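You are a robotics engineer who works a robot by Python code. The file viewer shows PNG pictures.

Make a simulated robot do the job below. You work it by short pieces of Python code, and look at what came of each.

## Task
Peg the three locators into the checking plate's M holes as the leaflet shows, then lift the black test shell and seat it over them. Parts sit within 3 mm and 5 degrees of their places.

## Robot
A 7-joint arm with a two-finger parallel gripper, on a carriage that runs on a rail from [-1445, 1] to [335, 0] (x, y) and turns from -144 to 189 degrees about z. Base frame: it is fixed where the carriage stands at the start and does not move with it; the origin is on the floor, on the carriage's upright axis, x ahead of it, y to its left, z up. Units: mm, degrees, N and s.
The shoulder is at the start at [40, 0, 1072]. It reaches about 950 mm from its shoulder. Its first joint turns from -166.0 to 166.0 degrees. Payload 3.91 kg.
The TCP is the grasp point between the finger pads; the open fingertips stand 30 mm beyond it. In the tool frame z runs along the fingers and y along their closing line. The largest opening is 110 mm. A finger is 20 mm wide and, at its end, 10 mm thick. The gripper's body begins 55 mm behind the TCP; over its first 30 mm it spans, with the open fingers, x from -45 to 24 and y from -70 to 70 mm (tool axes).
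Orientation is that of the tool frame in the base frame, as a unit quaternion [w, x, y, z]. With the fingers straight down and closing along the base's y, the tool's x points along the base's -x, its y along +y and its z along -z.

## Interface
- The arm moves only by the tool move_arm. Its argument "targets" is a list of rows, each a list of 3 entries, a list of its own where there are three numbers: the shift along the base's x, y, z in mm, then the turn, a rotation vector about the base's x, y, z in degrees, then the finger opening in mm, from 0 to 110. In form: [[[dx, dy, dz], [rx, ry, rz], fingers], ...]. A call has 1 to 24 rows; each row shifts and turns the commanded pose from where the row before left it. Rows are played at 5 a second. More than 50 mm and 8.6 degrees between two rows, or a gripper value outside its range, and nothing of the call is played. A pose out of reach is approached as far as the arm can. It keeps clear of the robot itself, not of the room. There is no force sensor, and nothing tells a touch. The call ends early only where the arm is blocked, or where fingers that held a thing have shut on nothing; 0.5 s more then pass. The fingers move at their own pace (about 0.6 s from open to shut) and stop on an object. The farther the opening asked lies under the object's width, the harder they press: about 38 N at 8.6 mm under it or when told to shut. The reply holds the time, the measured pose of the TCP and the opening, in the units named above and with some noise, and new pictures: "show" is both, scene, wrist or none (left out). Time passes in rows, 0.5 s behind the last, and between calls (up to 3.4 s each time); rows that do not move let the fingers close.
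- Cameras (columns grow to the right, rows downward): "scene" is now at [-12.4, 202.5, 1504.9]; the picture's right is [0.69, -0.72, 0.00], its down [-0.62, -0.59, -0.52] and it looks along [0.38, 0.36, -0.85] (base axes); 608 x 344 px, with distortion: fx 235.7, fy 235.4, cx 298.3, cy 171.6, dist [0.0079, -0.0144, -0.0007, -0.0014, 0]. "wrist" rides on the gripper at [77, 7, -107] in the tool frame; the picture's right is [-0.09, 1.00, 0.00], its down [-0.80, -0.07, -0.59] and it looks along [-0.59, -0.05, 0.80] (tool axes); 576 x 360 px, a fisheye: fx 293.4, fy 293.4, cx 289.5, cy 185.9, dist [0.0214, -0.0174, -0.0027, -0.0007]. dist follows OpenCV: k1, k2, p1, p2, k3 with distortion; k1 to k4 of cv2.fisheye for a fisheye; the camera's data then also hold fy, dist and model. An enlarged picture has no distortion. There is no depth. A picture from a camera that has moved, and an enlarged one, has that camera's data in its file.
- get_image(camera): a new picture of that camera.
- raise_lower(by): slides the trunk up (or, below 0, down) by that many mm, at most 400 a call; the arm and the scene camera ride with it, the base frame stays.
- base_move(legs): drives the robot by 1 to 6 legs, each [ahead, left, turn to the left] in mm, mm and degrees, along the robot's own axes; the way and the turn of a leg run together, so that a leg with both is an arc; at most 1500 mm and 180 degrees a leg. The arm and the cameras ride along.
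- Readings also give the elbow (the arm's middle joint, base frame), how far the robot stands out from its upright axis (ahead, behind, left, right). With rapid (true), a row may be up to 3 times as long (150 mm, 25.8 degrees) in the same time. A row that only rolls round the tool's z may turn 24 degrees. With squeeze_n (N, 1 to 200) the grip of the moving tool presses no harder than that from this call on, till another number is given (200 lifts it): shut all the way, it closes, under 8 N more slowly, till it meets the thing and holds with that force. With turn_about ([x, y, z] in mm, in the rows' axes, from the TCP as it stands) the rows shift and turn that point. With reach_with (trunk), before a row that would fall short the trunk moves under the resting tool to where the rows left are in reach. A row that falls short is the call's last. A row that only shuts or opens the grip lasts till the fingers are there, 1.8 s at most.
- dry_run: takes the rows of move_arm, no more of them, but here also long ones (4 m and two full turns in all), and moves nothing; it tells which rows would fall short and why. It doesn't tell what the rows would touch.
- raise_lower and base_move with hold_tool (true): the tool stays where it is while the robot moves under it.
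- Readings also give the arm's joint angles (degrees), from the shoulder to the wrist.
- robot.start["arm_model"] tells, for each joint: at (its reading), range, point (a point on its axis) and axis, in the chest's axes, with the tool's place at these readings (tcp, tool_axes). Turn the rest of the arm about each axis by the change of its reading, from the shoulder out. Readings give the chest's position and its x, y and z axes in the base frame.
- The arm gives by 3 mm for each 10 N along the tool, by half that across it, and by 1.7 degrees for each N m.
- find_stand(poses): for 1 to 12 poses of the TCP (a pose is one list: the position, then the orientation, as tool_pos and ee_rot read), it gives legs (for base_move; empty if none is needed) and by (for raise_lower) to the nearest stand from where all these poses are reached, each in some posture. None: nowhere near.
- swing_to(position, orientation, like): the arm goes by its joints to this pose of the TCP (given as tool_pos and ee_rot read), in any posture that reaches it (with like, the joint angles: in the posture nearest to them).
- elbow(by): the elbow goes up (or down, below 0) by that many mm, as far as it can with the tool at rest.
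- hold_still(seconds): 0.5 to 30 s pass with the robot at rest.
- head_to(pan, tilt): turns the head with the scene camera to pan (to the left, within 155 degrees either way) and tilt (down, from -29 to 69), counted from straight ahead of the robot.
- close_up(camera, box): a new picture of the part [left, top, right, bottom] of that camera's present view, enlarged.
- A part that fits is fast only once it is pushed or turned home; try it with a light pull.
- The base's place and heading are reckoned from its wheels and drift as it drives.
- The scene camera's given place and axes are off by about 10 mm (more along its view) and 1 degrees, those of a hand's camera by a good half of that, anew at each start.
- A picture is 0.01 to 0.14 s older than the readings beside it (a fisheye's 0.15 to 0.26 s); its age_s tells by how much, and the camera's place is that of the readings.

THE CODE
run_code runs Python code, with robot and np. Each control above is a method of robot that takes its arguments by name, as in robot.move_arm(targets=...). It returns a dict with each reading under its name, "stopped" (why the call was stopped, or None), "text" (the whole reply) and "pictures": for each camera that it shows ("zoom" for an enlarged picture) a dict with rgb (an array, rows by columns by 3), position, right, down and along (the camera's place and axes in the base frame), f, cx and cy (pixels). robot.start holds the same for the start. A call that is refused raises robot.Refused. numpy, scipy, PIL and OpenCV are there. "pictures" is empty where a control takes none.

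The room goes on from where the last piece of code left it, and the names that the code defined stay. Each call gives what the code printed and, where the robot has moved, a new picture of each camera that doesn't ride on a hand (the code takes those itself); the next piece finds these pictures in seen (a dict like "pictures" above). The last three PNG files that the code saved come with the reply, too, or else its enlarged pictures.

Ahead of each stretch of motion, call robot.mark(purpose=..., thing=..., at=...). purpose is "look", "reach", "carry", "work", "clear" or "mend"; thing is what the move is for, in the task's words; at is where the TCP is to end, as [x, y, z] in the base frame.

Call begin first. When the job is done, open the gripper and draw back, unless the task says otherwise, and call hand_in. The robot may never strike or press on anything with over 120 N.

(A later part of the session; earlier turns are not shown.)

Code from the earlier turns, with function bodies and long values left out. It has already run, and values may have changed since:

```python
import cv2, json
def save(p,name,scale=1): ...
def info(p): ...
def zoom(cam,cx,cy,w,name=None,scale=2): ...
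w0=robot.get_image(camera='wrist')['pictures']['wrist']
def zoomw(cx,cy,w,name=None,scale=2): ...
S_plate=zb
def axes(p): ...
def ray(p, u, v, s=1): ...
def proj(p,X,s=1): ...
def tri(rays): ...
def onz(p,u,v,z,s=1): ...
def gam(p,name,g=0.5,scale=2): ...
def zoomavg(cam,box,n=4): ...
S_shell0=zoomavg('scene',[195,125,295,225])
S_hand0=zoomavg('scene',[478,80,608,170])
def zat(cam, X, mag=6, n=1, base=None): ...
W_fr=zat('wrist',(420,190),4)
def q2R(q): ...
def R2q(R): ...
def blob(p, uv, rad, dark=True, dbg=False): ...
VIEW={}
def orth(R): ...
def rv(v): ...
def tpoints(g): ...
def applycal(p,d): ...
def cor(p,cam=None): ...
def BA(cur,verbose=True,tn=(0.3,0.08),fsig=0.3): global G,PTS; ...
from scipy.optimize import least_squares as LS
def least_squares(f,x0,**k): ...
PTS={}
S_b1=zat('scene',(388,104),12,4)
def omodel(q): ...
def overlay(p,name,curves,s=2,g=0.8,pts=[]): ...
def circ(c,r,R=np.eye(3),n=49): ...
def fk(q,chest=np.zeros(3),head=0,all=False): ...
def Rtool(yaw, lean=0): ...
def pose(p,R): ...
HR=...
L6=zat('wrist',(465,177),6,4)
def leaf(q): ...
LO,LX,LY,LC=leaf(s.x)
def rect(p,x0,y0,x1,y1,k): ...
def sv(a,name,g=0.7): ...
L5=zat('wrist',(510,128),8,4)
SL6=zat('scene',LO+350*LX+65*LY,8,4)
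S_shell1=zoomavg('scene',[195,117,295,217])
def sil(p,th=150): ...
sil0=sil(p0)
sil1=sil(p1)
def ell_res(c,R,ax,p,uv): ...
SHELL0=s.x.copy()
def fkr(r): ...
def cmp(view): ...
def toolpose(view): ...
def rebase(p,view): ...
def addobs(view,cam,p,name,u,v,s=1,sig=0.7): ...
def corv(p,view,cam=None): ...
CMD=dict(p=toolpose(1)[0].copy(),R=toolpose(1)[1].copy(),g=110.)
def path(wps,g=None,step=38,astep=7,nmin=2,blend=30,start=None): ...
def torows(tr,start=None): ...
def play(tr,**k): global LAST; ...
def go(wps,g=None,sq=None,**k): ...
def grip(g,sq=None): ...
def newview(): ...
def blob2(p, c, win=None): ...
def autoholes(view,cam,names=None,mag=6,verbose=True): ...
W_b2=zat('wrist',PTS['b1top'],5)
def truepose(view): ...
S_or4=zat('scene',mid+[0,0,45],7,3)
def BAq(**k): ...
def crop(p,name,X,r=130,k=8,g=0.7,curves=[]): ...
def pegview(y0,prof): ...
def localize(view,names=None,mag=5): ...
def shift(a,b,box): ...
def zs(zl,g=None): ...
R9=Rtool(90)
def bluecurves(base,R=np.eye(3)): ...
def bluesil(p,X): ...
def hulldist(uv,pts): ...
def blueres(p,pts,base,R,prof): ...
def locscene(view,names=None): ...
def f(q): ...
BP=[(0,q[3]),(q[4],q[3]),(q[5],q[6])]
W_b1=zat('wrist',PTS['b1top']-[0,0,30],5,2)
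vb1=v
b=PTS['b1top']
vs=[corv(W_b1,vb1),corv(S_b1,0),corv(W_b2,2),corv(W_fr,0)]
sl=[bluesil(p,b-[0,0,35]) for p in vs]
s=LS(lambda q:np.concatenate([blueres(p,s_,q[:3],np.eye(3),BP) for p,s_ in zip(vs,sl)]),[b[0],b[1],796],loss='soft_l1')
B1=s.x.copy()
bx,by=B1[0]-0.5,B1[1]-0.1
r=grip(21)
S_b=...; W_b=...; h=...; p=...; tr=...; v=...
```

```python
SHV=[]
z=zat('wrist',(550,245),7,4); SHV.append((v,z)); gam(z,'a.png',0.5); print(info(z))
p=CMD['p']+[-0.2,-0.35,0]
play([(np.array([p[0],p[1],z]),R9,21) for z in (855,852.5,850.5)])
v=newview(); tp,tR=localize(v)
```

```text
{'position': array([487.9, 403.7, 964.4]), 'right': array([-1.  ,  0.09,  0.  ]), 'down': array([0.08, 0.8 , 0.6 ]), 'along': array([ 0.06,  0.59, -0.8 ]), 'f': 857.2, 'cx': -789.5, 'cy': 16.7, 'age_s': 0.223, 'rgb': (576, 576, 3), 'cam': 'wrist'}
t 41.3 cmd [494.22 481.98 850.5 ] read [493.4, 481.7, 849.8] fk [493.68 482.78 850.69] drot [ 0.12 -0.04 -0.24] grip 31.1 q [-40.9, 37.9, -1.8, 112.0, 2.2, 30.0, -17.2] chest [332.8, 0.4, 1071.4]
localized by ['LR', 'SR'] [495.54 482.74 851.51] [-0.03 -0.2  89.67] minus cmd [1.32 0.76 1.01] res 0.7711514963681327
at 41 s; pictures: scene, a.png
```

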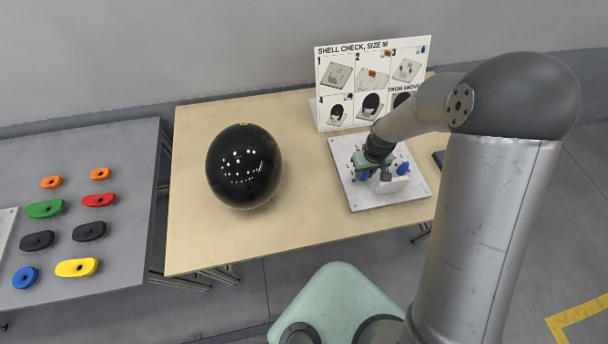

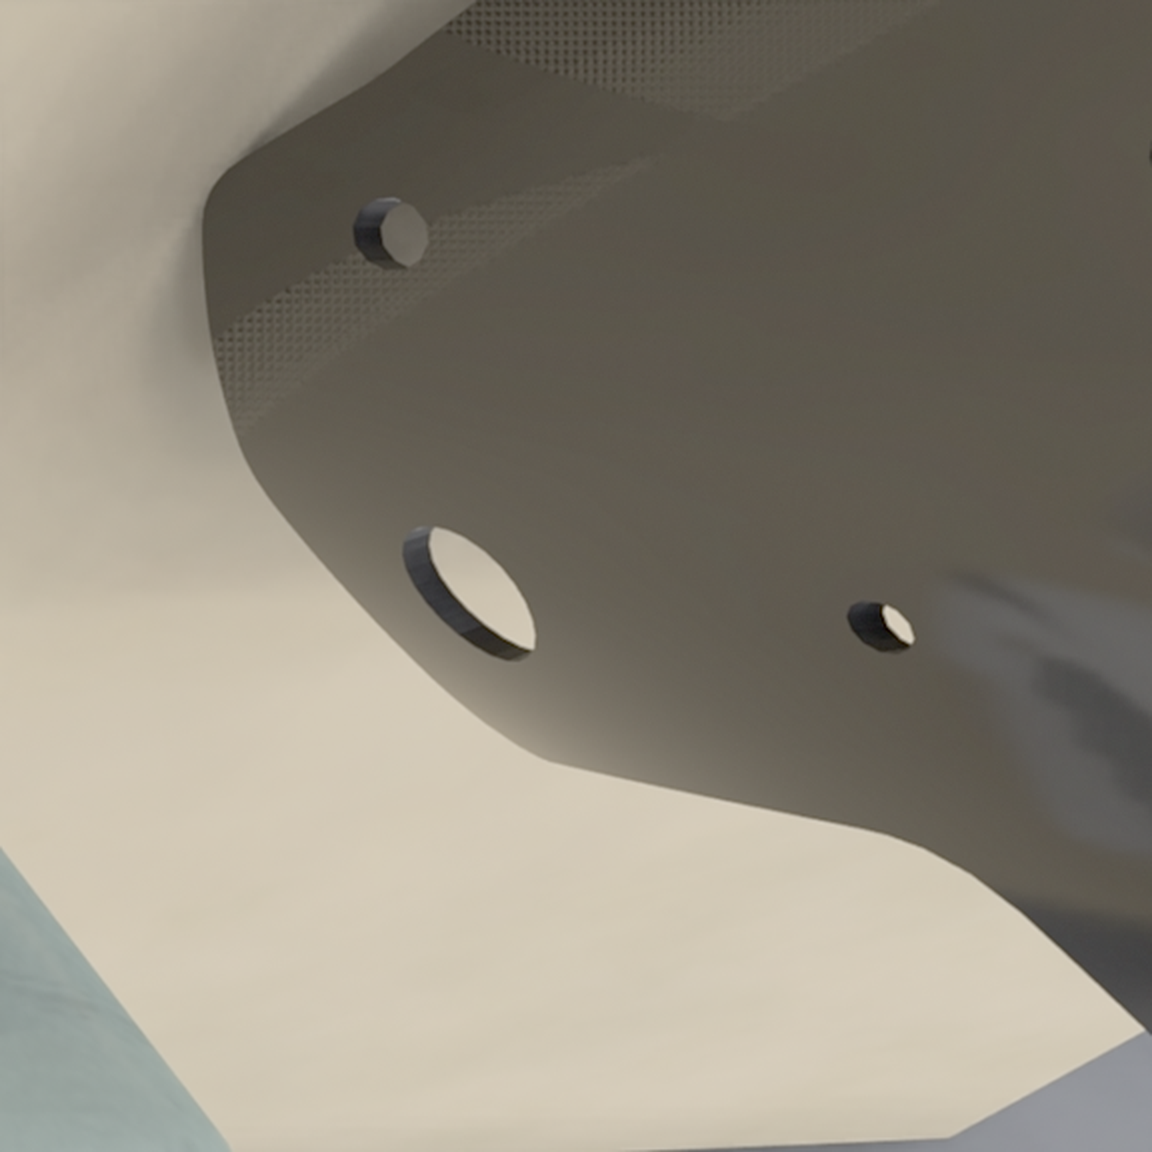

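```python
robot.mark(purpose='work',thing='blue locator in the left M hole',at=[float(h[0]),float(h[1]),837])
play(zs([845,839,834,830,828.5,828.5,834.5]))
v=newview(); tp,tR=localize(v); locscene(v)
S_b=zat('scene',h+[0,0,25],12,2); overlay(corv(S_b,v),'b.png',bluecurves(h),s=1)
z=zat('wrist',(550,245),5,4); SHV.append((v,z)); gam(z,'a.png',0.5)
W_blk=zat('wrist',(150,85),2.2,2); vblk=v; save(W_blk,'c.png',2)
```

```text
t 43.0 cmd [494.22 481.98 834.5 ] read [494.2, 481.8, 837.1] fk [493.87 482.71 836.12] drot [ 0.13 -0.01 -0.28] grip 31.1 q [-40.7, 39.7, -1.6, 111.8, 2.2, 28.4, -17.2] chest [332.7, 0.1, 1071.1]
localized by ['LR', 'SR'] [494.99 482.41 836.86] [ 0.06 -0.13 89.69] minus cmd [0.77 0.42 2.36] res 0.6100587766839454
scene localized by 2 [ 0.09 -0.09  0.03 -0.   -0.   -0.  ] 0.16154787537307888
at 43 s; pictures: scene, b.png, a.png, c.png
```

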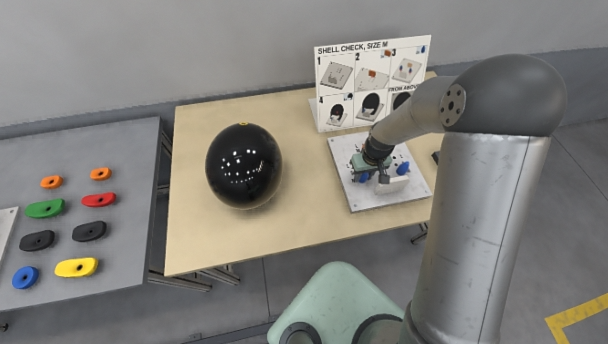

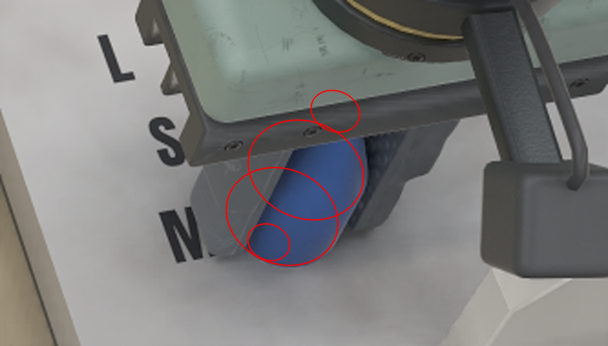

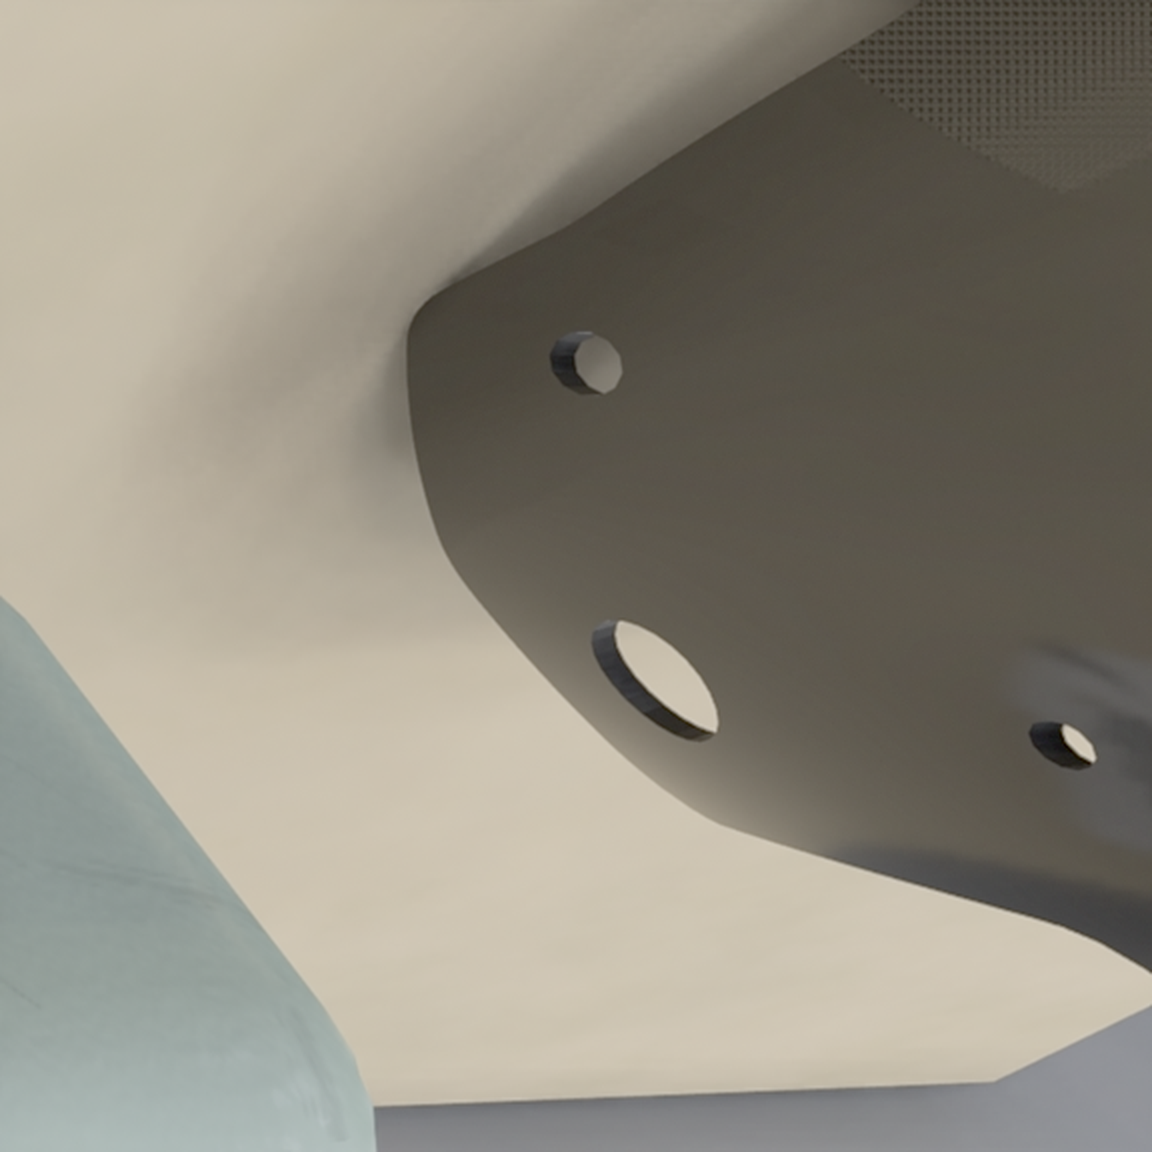

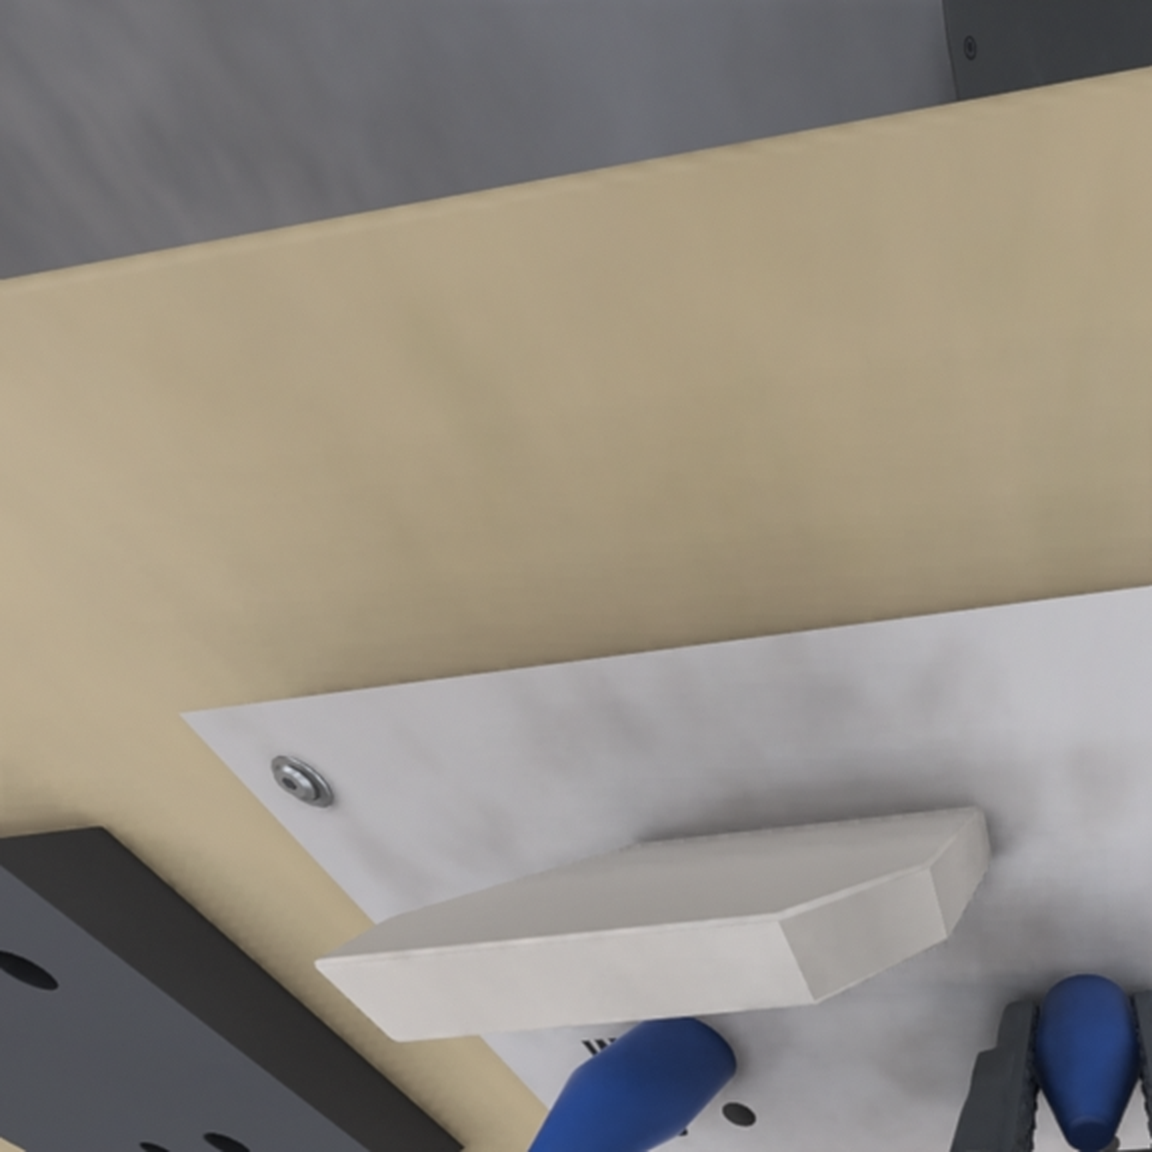

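```python
L5v=dict(L5); 
def rect2(p,view,x0,y0,x1,y1,k):
    xs,ys=np.meshgrid(np.arange(x0,x1,1/k),np.arange(y1,y0,-1/k)); X=LO+[1.5,2.5,-1]+xs.reshape(-1,1)*LX+ys.reshape(-1,1)*LY
    uv=proj(corv(p,view),X).astype(np.float32); im=cv2.remap(np.asarray(p['rgb'],np.float32),uv[:,0].reshape(xs.shape),uv[:,1].reshape(xs.shape),cv2.INTER_CUBIC)
    return np.clip(im,0,255)
R5=rect2(L5,1,149,10,271,132,10); sv(R5,'a.png',0.6)
R6=rect2(L6,1,292,8,400,122,10); sv(R6,'b.png',0.6)
R6s=rect2(SL6,1,292,8,400,122,10); sv(R6s,'c.png',0.6)
pk=corv(W_blk,vblk); pp=corv(S_plate,0,'scene')
for n,(a,b_) in {'w1':((838,359),(815,1003)),'w2':((870,379),(778,916)),'w3':((826,455),(928,866)),'w4':((793,434),(947,938)),'w5':((962,245),(392,1041)),'w6':((993,263),(314,962))}.items(): print(n,tri([ray(pp,*a,2),ray(pk,*b_,2)]))
print(onz(pk,980,806,802.8,2),onz(pk,636,843,802.8,2),onz(pk,180,713,802.8,2),onz(pk,0,280,779.3,2),onz(pk,1150,68,779.3,2))
print(PTS['cFR'],PTS['cBL'],PTS['scrFR'],PTS['scrBL'])
```

```text
w1 (array([531.99, 428.9 , 887.24]), [0.09, 0.09])
w2 (array([529.59, 415.42, 890.31]), [0.41, 0.41])
w3 (array([516.91, 416.4 , 864.36]), [0.09, 0.09])
w4 (array([516.97, 429.2 , 863.99]), [0.01, 0.01])
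w5 (array([598.99, 428.27, 887.67]), [0.13, 0.13])
w6 (array([600.16, 416.26, 886.63]), [0.45, 0.45])
[517.46 416.03 802.8 ] [613.96 415.63 802.8 ] [705.3  377.45 802.8 ] [694.69 309.04 779.3 ] [467.99 309.61 779.3 ]
[705.54 377.44 802.81] [427.25 677.29 802.81] [689.81 393.52 803.84] [442.95 661.71 803.84]
at 43 s; pictures: a.png, b.png, c.png
```

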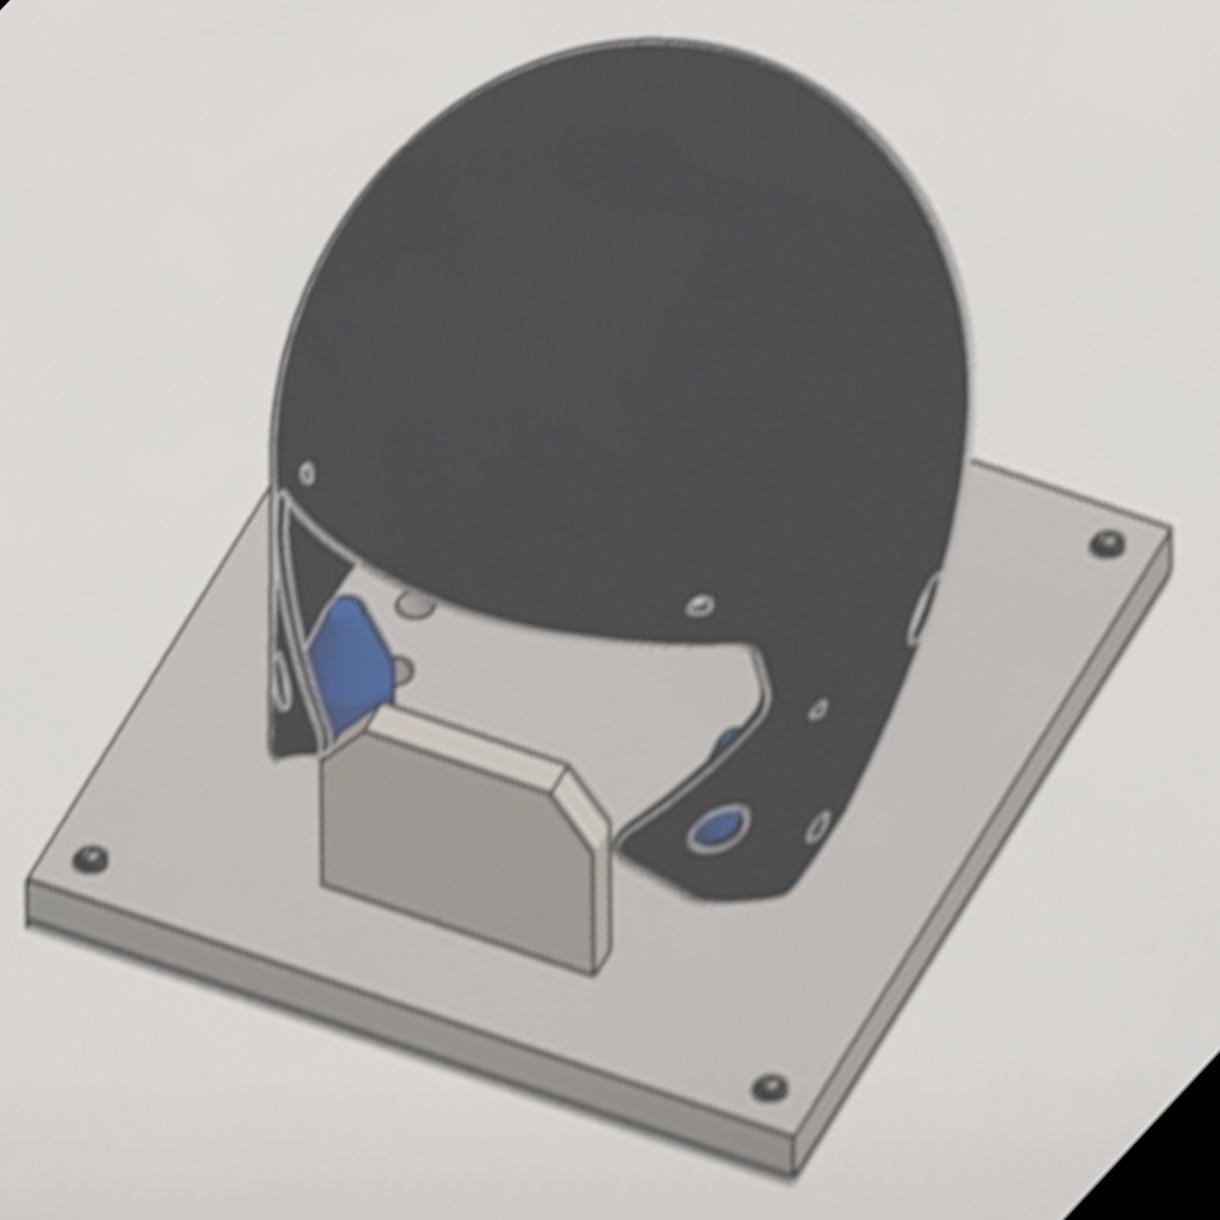

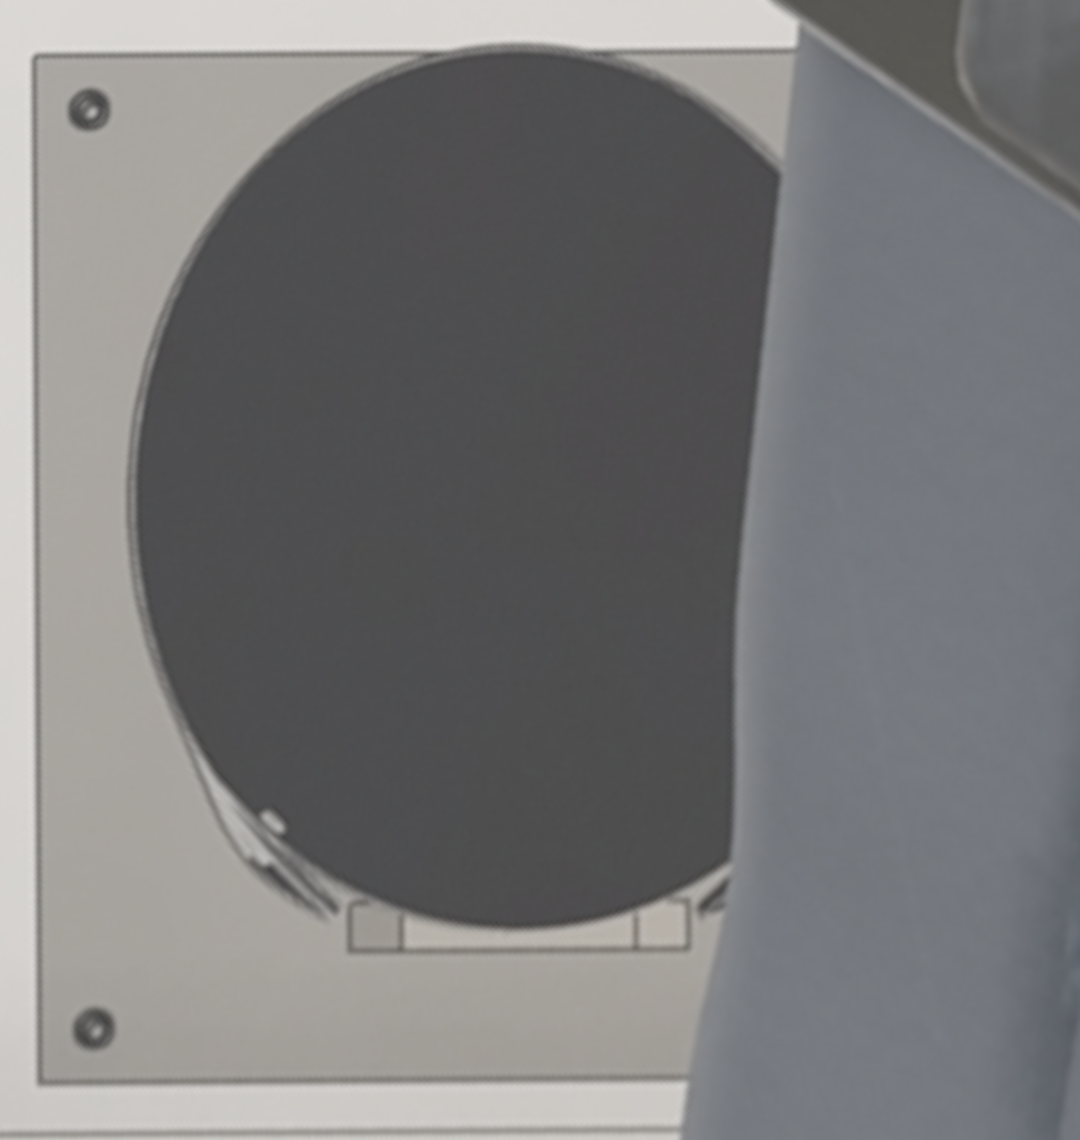

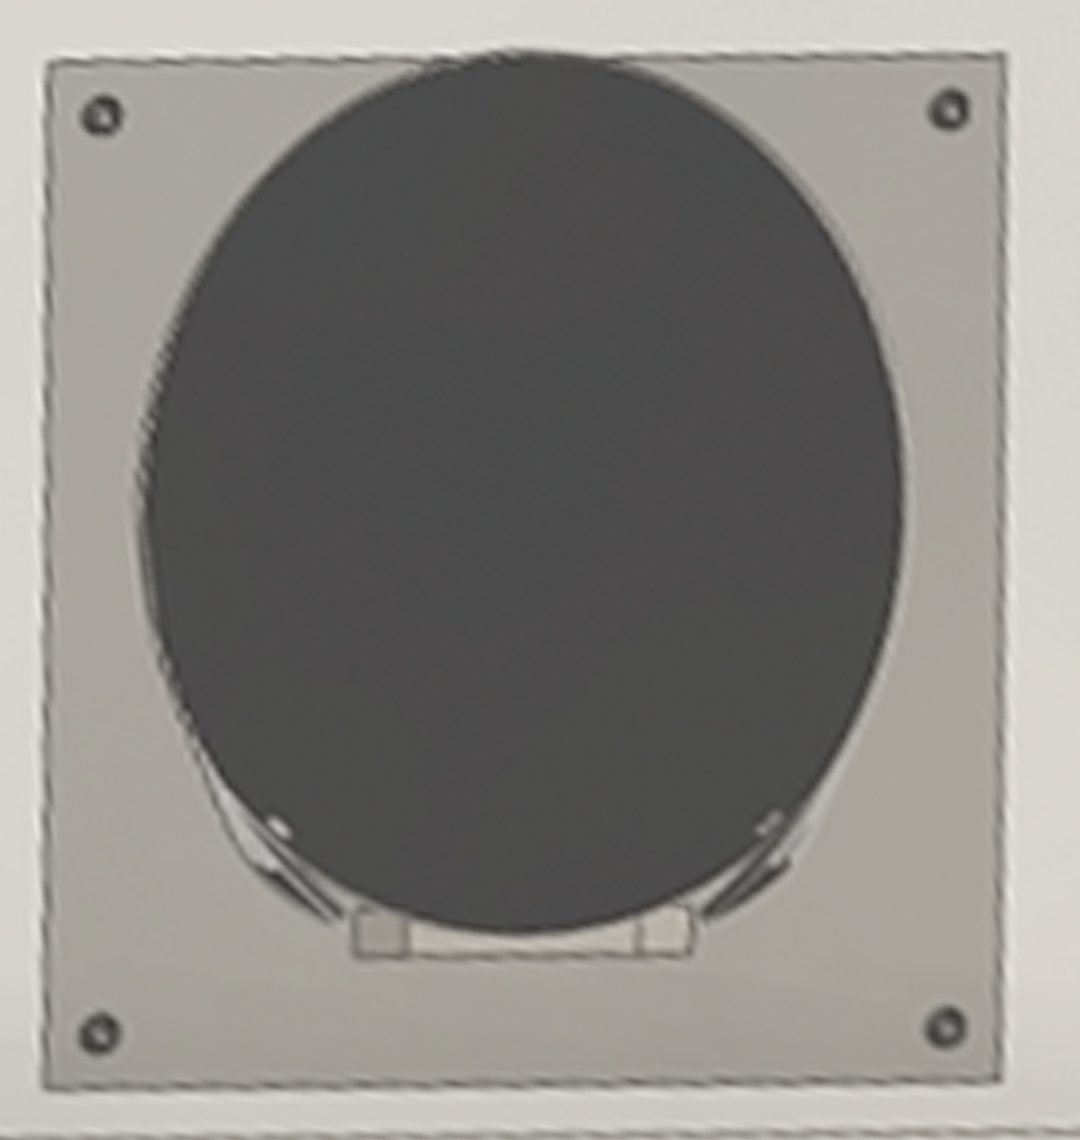

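```python
PX,PY,PZ,TZ=566.45,377.4,802.8,779.3
cal5=[((-139.15,0,0),(28,879)),((139.15,0,0),(794,1135)),((139.15,300,0),(1171,527)),((-49.5,38.7,0),(322,884)),((49.5,38.7,0),(594,975)),((-49.5,38.7,61.4),(321,761)),((-33.5,38.7,84),(366,731)),((33.5,38.7,84),(551,793)),((33.5,51.8,84),(567,765)),((-73.9,165.3,0),(415,604)),((49.5,38.7,61.4),(594,850))]
A=np.array([list(a)+[1] for a,b in cal5]); C5=np.linalg.lstsq(A,np.array([b for a,b in cal5],float),rcond=None)[0]; print(C5.T,np.abs(A@C5-[b for a,b in cal5]).max())
cal6=[((-139.15,0),(40,1083)),((-139.15,300),(35,58)),((-49.5,38.7),(349,951)),((49.5,38.7),(689,949)),((-123.4,16),(94,1029)),((-123.4,284.3),(89,109))]
A=np.array([list(b)+[1] for a,b in cal6]); C6=np.linalg.lstsq(A,np.array([a for a,b in cal6]),rcond=None)[0]
top=lambda u,v:np.array([u,v,1])@C6
print('rear',top(515,44),'front',top(519,929),'left',top(128,500)); YC=(top(515,44)[1]+top(519,929)[1])/2; print(YC)
for uv in [(338,912),(328,918),(290,858),(280,890),(245,858),(215,800),(190,740),(273,822)]: print(uv,top(*uv)-[0,YC])
p0=corv(S_shell0,0,'scene'); p1=corv(S_shell1,1)
STK=tri([ray(p0,472,71,2),ray(p1,597.5,46,2)])[0]; print('sticker',STK)
def f(q): return np.r_[ell_res(q[:3],rv([0,0,q[3]]),q[4:7],p0,sil0[sil0[:,2]>1.2,:2]),ell_res(q[:3],rv([0,0,q[3]]),q[4:7],p1,sil1[sil1[:,2]>1.2,:2])]
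s=LS(f,SHELL0,loss='cauchy',f_scale=.5); print(s.x); SHELL0=s.x
p5=lambda X:np.r_[X[0],X[1]+YC,X[2],1]@C5
F5={'big':((719,829),(280,682),(469,593),(655,680)),'low':((818,828),None,(391,233),(586,363)),'up':((818,709),None,(881,627),(1063,745)),'lc':((698,898),(271,756),(250,462),(447,553)),'bc':((790,892),None,(210,190),(414,315))}
pa,pb=[corv(z,v_) for v_,z in SHV]
def f(q):
    R=rv([0,0,q[2]]); o=np.array([q[0],q[1],TZ]); out=[(q[:3]-[SHELL0[0],SHELL0[1],SHELL0[3]+180])/[1,1,1]]
    for (k,(r5,l5,a,b)),X in zip(F5.items(),q[3:].reshape(-1,3)):
        w=1/3 if k in('lc','bc') else 1; Xl=X*[-1,1,1]
        out+=[(p5(X)-r5)*w/2,(proj(pa,o+R@Xl,2)[0]-a)*w/5,(proj(pb,o+R@Xl,2)[0]-b)*w/5]
        if l5: out.append((p5(Xl)-l5)*w/2)
    return np.concatenate(out)
s=LS(f,np.r_[126,555,164.5,79,-103,53,95,-70,30,95,-75,95,77,-112,28,91,-75,0]); print(s.x[:3],dict(zip(F5,s.x[3:].reshape(-1,3))),s.fun)
```

```text
[[   2.75    1.26   -0.01  410.13]
 [   0.92   -2.03   -2.   1007.31]] 1.7721568268474357
rear [  0.29 303.32] front [ 0.09 44.77] left [-112.76  170.43]
174.0449192578528
(338, 912) [ -52.43 -124.16]
(328, 918) [ -55.34 -125.9 ]
(290, 858) [ -66.28 -108.34]
(280, 890) [ -69.23 -117.68]
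(245, 858) [ -79.35 -108.3 ]
(215, 800) [-87.97 -91.33]
(190, 740) [-95.13 -73.78]
(273, 822) [-71.16 -97.81]
sticker [144.8  629.34 999.71]
[124.45 554.87 897.03 -15.61 112.13 131.03 126.4 ]
[123.02 553.25 163.39] {'big': array([  79.5 , -101.29,   52.64]), 'low': array([ 97.71, -63.71,  23.19]), 'up': array([ 99.  , -65.66,  84.38]), 'lc': array([  77.59, -109.64,   23.81]), 'bc': array([ 93.03, -75.54,   0.23])} [-1.43 -1.62 -1.    0.54 -0.62 -0.24  0.58 -0.85  0.01  1.18 -0.13 -0.1  -0.45  0.15  0.28 -0.49 -0.32  0.16  0.55  0.6   0.41 -0.33 -0.43  1.1
  0.41  0.04  0.52 -0.06  0.23  1.06  0.32  0.04  0.1   0.13  0.09 -0.05 -0.08]
at 43 s; pictures: none, as the robot has not moved
```

```python
def boxedges(lo,hi):
    c=np.array([[x,y,z] for x in(lo[0],hi[0]) for y in(lo[1],hi[1]) for z in(lo[2],hi[2])],float)
    return [c[[i,j]] for i in range(8) for j in range(i+1,8) if bin(i^j).count('1')==1]
def toolcurves(tp,tR,boxes): return [e@tR.T+tp for lo,hi in boxes for e in boxedges(lo,hi)]
S_g=zat('scene',CMD['p']+[0,0,90],6,3)
bx=[((-23,-54.7,-73.6),(23,54.7,-55)),((-25,-54.7,-115),(27,54.7,-73.6))]
tp,tR=truepose(v)
overlay(corv(S_g,v),'a.png',toolcurves(tp,tR,bx)+[circ(tp+tR@[0,0,-135],40),circ(tp+tR@[0,0,-205],45)],g=.6,pts=[corv(VIEW[v]['w'],v)['position']])
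tp0,tR0=truepose(0); pc=cor(S_hand0,'scene')
overlay(pc,'b.png',toolcurves(tp0,tR0,bx)+[circ(tp0+tR0@[0,0,-135],40)],g=.6,pts=[cor(rebase(w0,0),'wrist')['position']])
tp4,tR4=truepose(4)
overlay(corv(S_or4,4),'c.png',toolcurves(tp4,tR4,bx),g=.6)
print(tR.T@(corv(VIEW[v]['w'],v)['position']-tp))
```

```text
[  84.6     4.7  -117.46]
at 43 s; pictures: a.png, b.png, c.png
```

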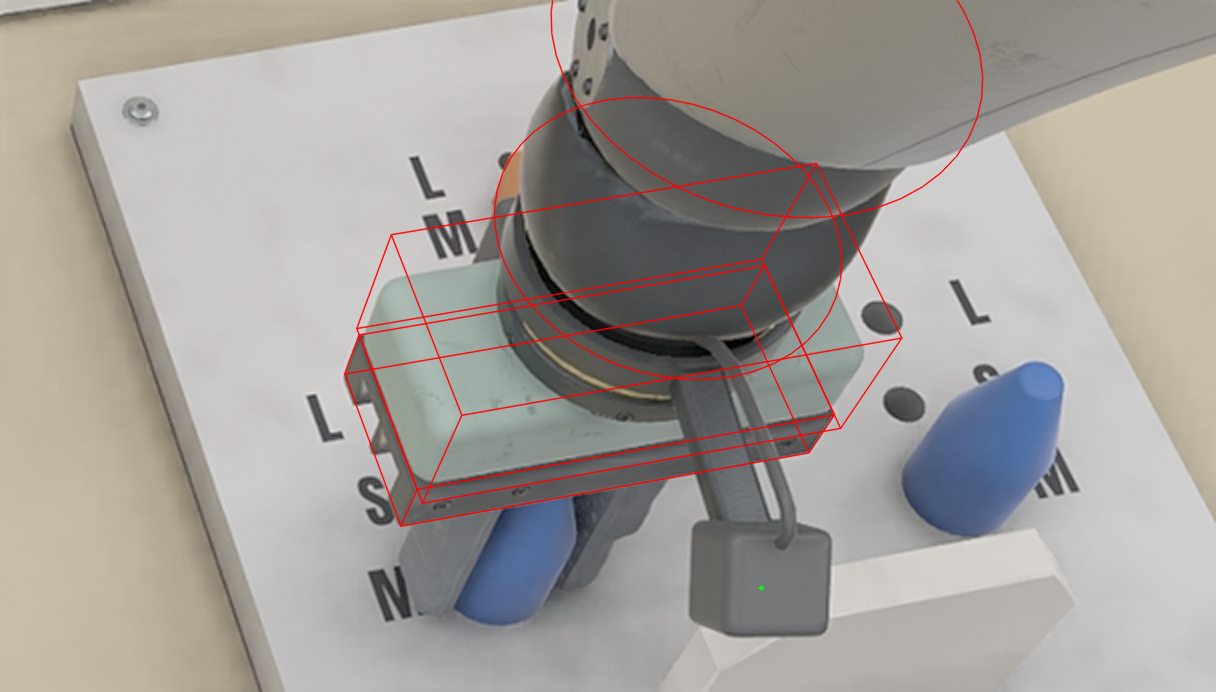

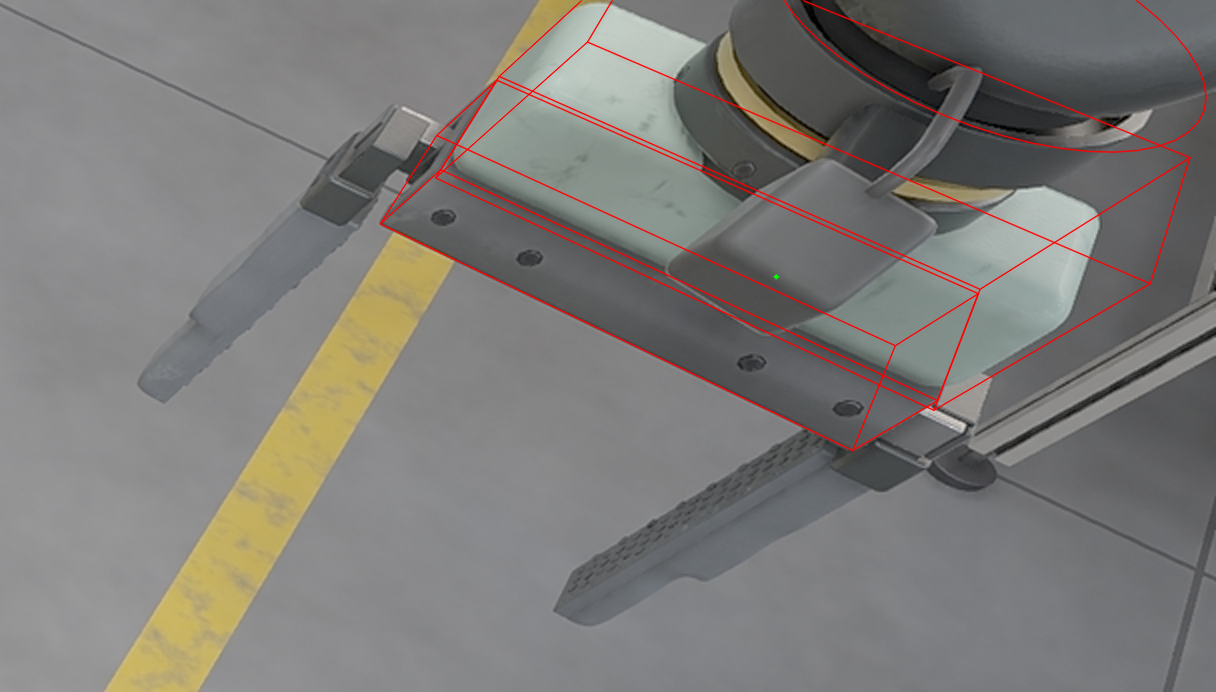

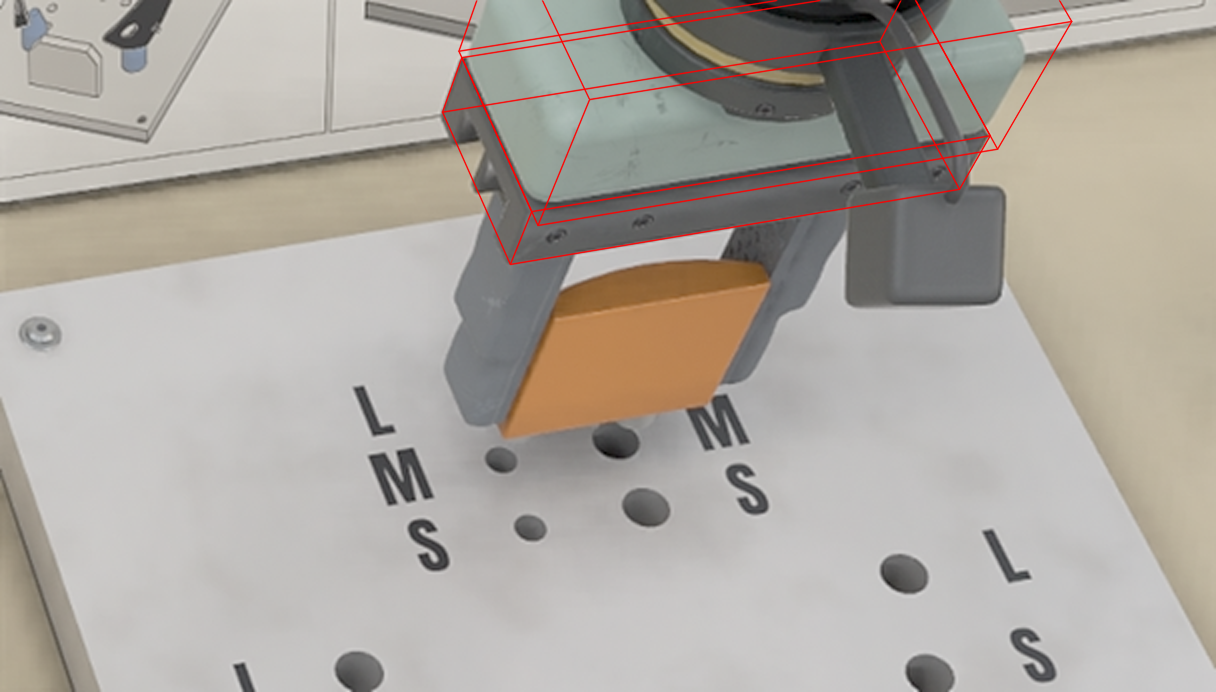

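```python
EA,EB,EC,EZ=112.3,129.5,126.4,117.5
FEAT=dict(zip(F5,s.x[3:].reshape(-1,3))); SP=s.x[:3].copy()
fo=np.array([53.5,-125,0]); ft=np.array([np.sin(np.radians(40)),np.cos(np.radians(40)),0]); fn=np.array([ft[1],-ft[0],0])
D=np.array([(34.9,52.6,4.7),(75.4,23.2,-5.6),(74.7,84.4,-3.3),(27.3,23.8,8.6),(63.3,0,-1.6),(0.5,55,2),(21,72,1.5),(49,120,-1.2),(75,118,-4.5),(15.7,37,6.5),(48,35,4.5)])
fb=lambda t,z:np.c_[np.ones_like(t),t,t*t/50,z,t*z/50,z*z/50]
fc=np.linalg.lstsq(fb(D[:,0],D[:,1]),D[:,2],rcond=None)[0]; print(fb(D[:,0],D[:,1])@fc-D[:,2])
def flap(t,z,dn=0):
    t=np.atleast_1d(np.array(t,float));z=np.atleast_1d(np.array(z,float)); return fo+t[:,None]*ft+((fb(t,z)@fc)+dn)[:,None]*fn+z[:,None]*[0,0,1]
def ellp(ph,z,d=0):
    r=np.sqrt(np.clip(1-((z-EZ)/(EC-d))**2,0,1)); return np.stack([(EA-d)*r*np.sin(ph),-(EB-d)*r*np.cos(ph),z+0*ph],-1)
edge=[]
for uv in [(618,846),(655,818),(692,790),(725,762),(755,728),(768,695),(756,647)]:
    s_=LS(lambda q:p5(flap(q[0],q[1],-1)[0])-uv,[30,80]); edge.append(s_.x); print('edge',s_.x,flap(*s_.x)[0])
brow=[]
for uv in [(320,535),(355,565),(420,598),(480,618),(560,633),(640,642),(700,644),(750,645)]:
    s_=LS(lambda q:p5(ellp(q[0],q[1]))-uv,[0,145]); brow.append(s_.x); print('brow',np.degrees(s_.x[0]),ellp(*s_.x))
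s_=LS(lambda q:p5(ellp(q[0],q[1]))-(926,608),[1.4,90]); print('ear',ellp(*s_.x),s_.fun)
s_=LS(lambda q:np.r_[p5(q)-(700,606),p5(q*[-1,1,1])-(307,473)],[71,-98,155]); print('browhole',s_.x); FEAT['brow']=s_.x
```

```text
[ 0.27 -0.21 -0.28 -0.51  0.4  -0.38  0.79 -0.61  0.54  0.31 -0.32]
edge [-0.33 56.01] [  54.22 -126.04   56.01]
edge [12.73 64.8 ] [  63.43 -116.72   64.8 ]
edge [26.1  72.77] [  72.32 -106.72   72.77]
edge [38.43 80.37] [ 79.88 -96.97  80.37]
edge [50.09 90.41] [ 86.32 -87.16  90.41]
edge [ 55.52 102.98] [ 88.79 -82.14 102.98]
edge [ 52.12 126.74] [ 85.14 -83.51 126.74]
brow -35.23220556266549 [ -64.04 -104.56  136.6 ]
brow -24.804396804731606 [ -46.3  -115.53  140.87]
brow -9.8150190743127 [ -18.65 -124.32  145.99]
brow 1.9818506097727586 [   3.77 -125.68  147.67]
brow 16.27812090006594 [  30.58 -120.76  147.49]
brow 29.833013507313854 [  54.7  -110.    143.15]
brow 39.859160201154815 [ 71.05 -98.14 137.63]
brow 48.340678710627664 [ 83.48 -85.65 130.16]
ear [104.12   2.98  70.24] [-7.04 -4.12]
browhole [ 71.48 -98.69 157.85]
at 43 s; pictures: none, as the robot has not moved
```

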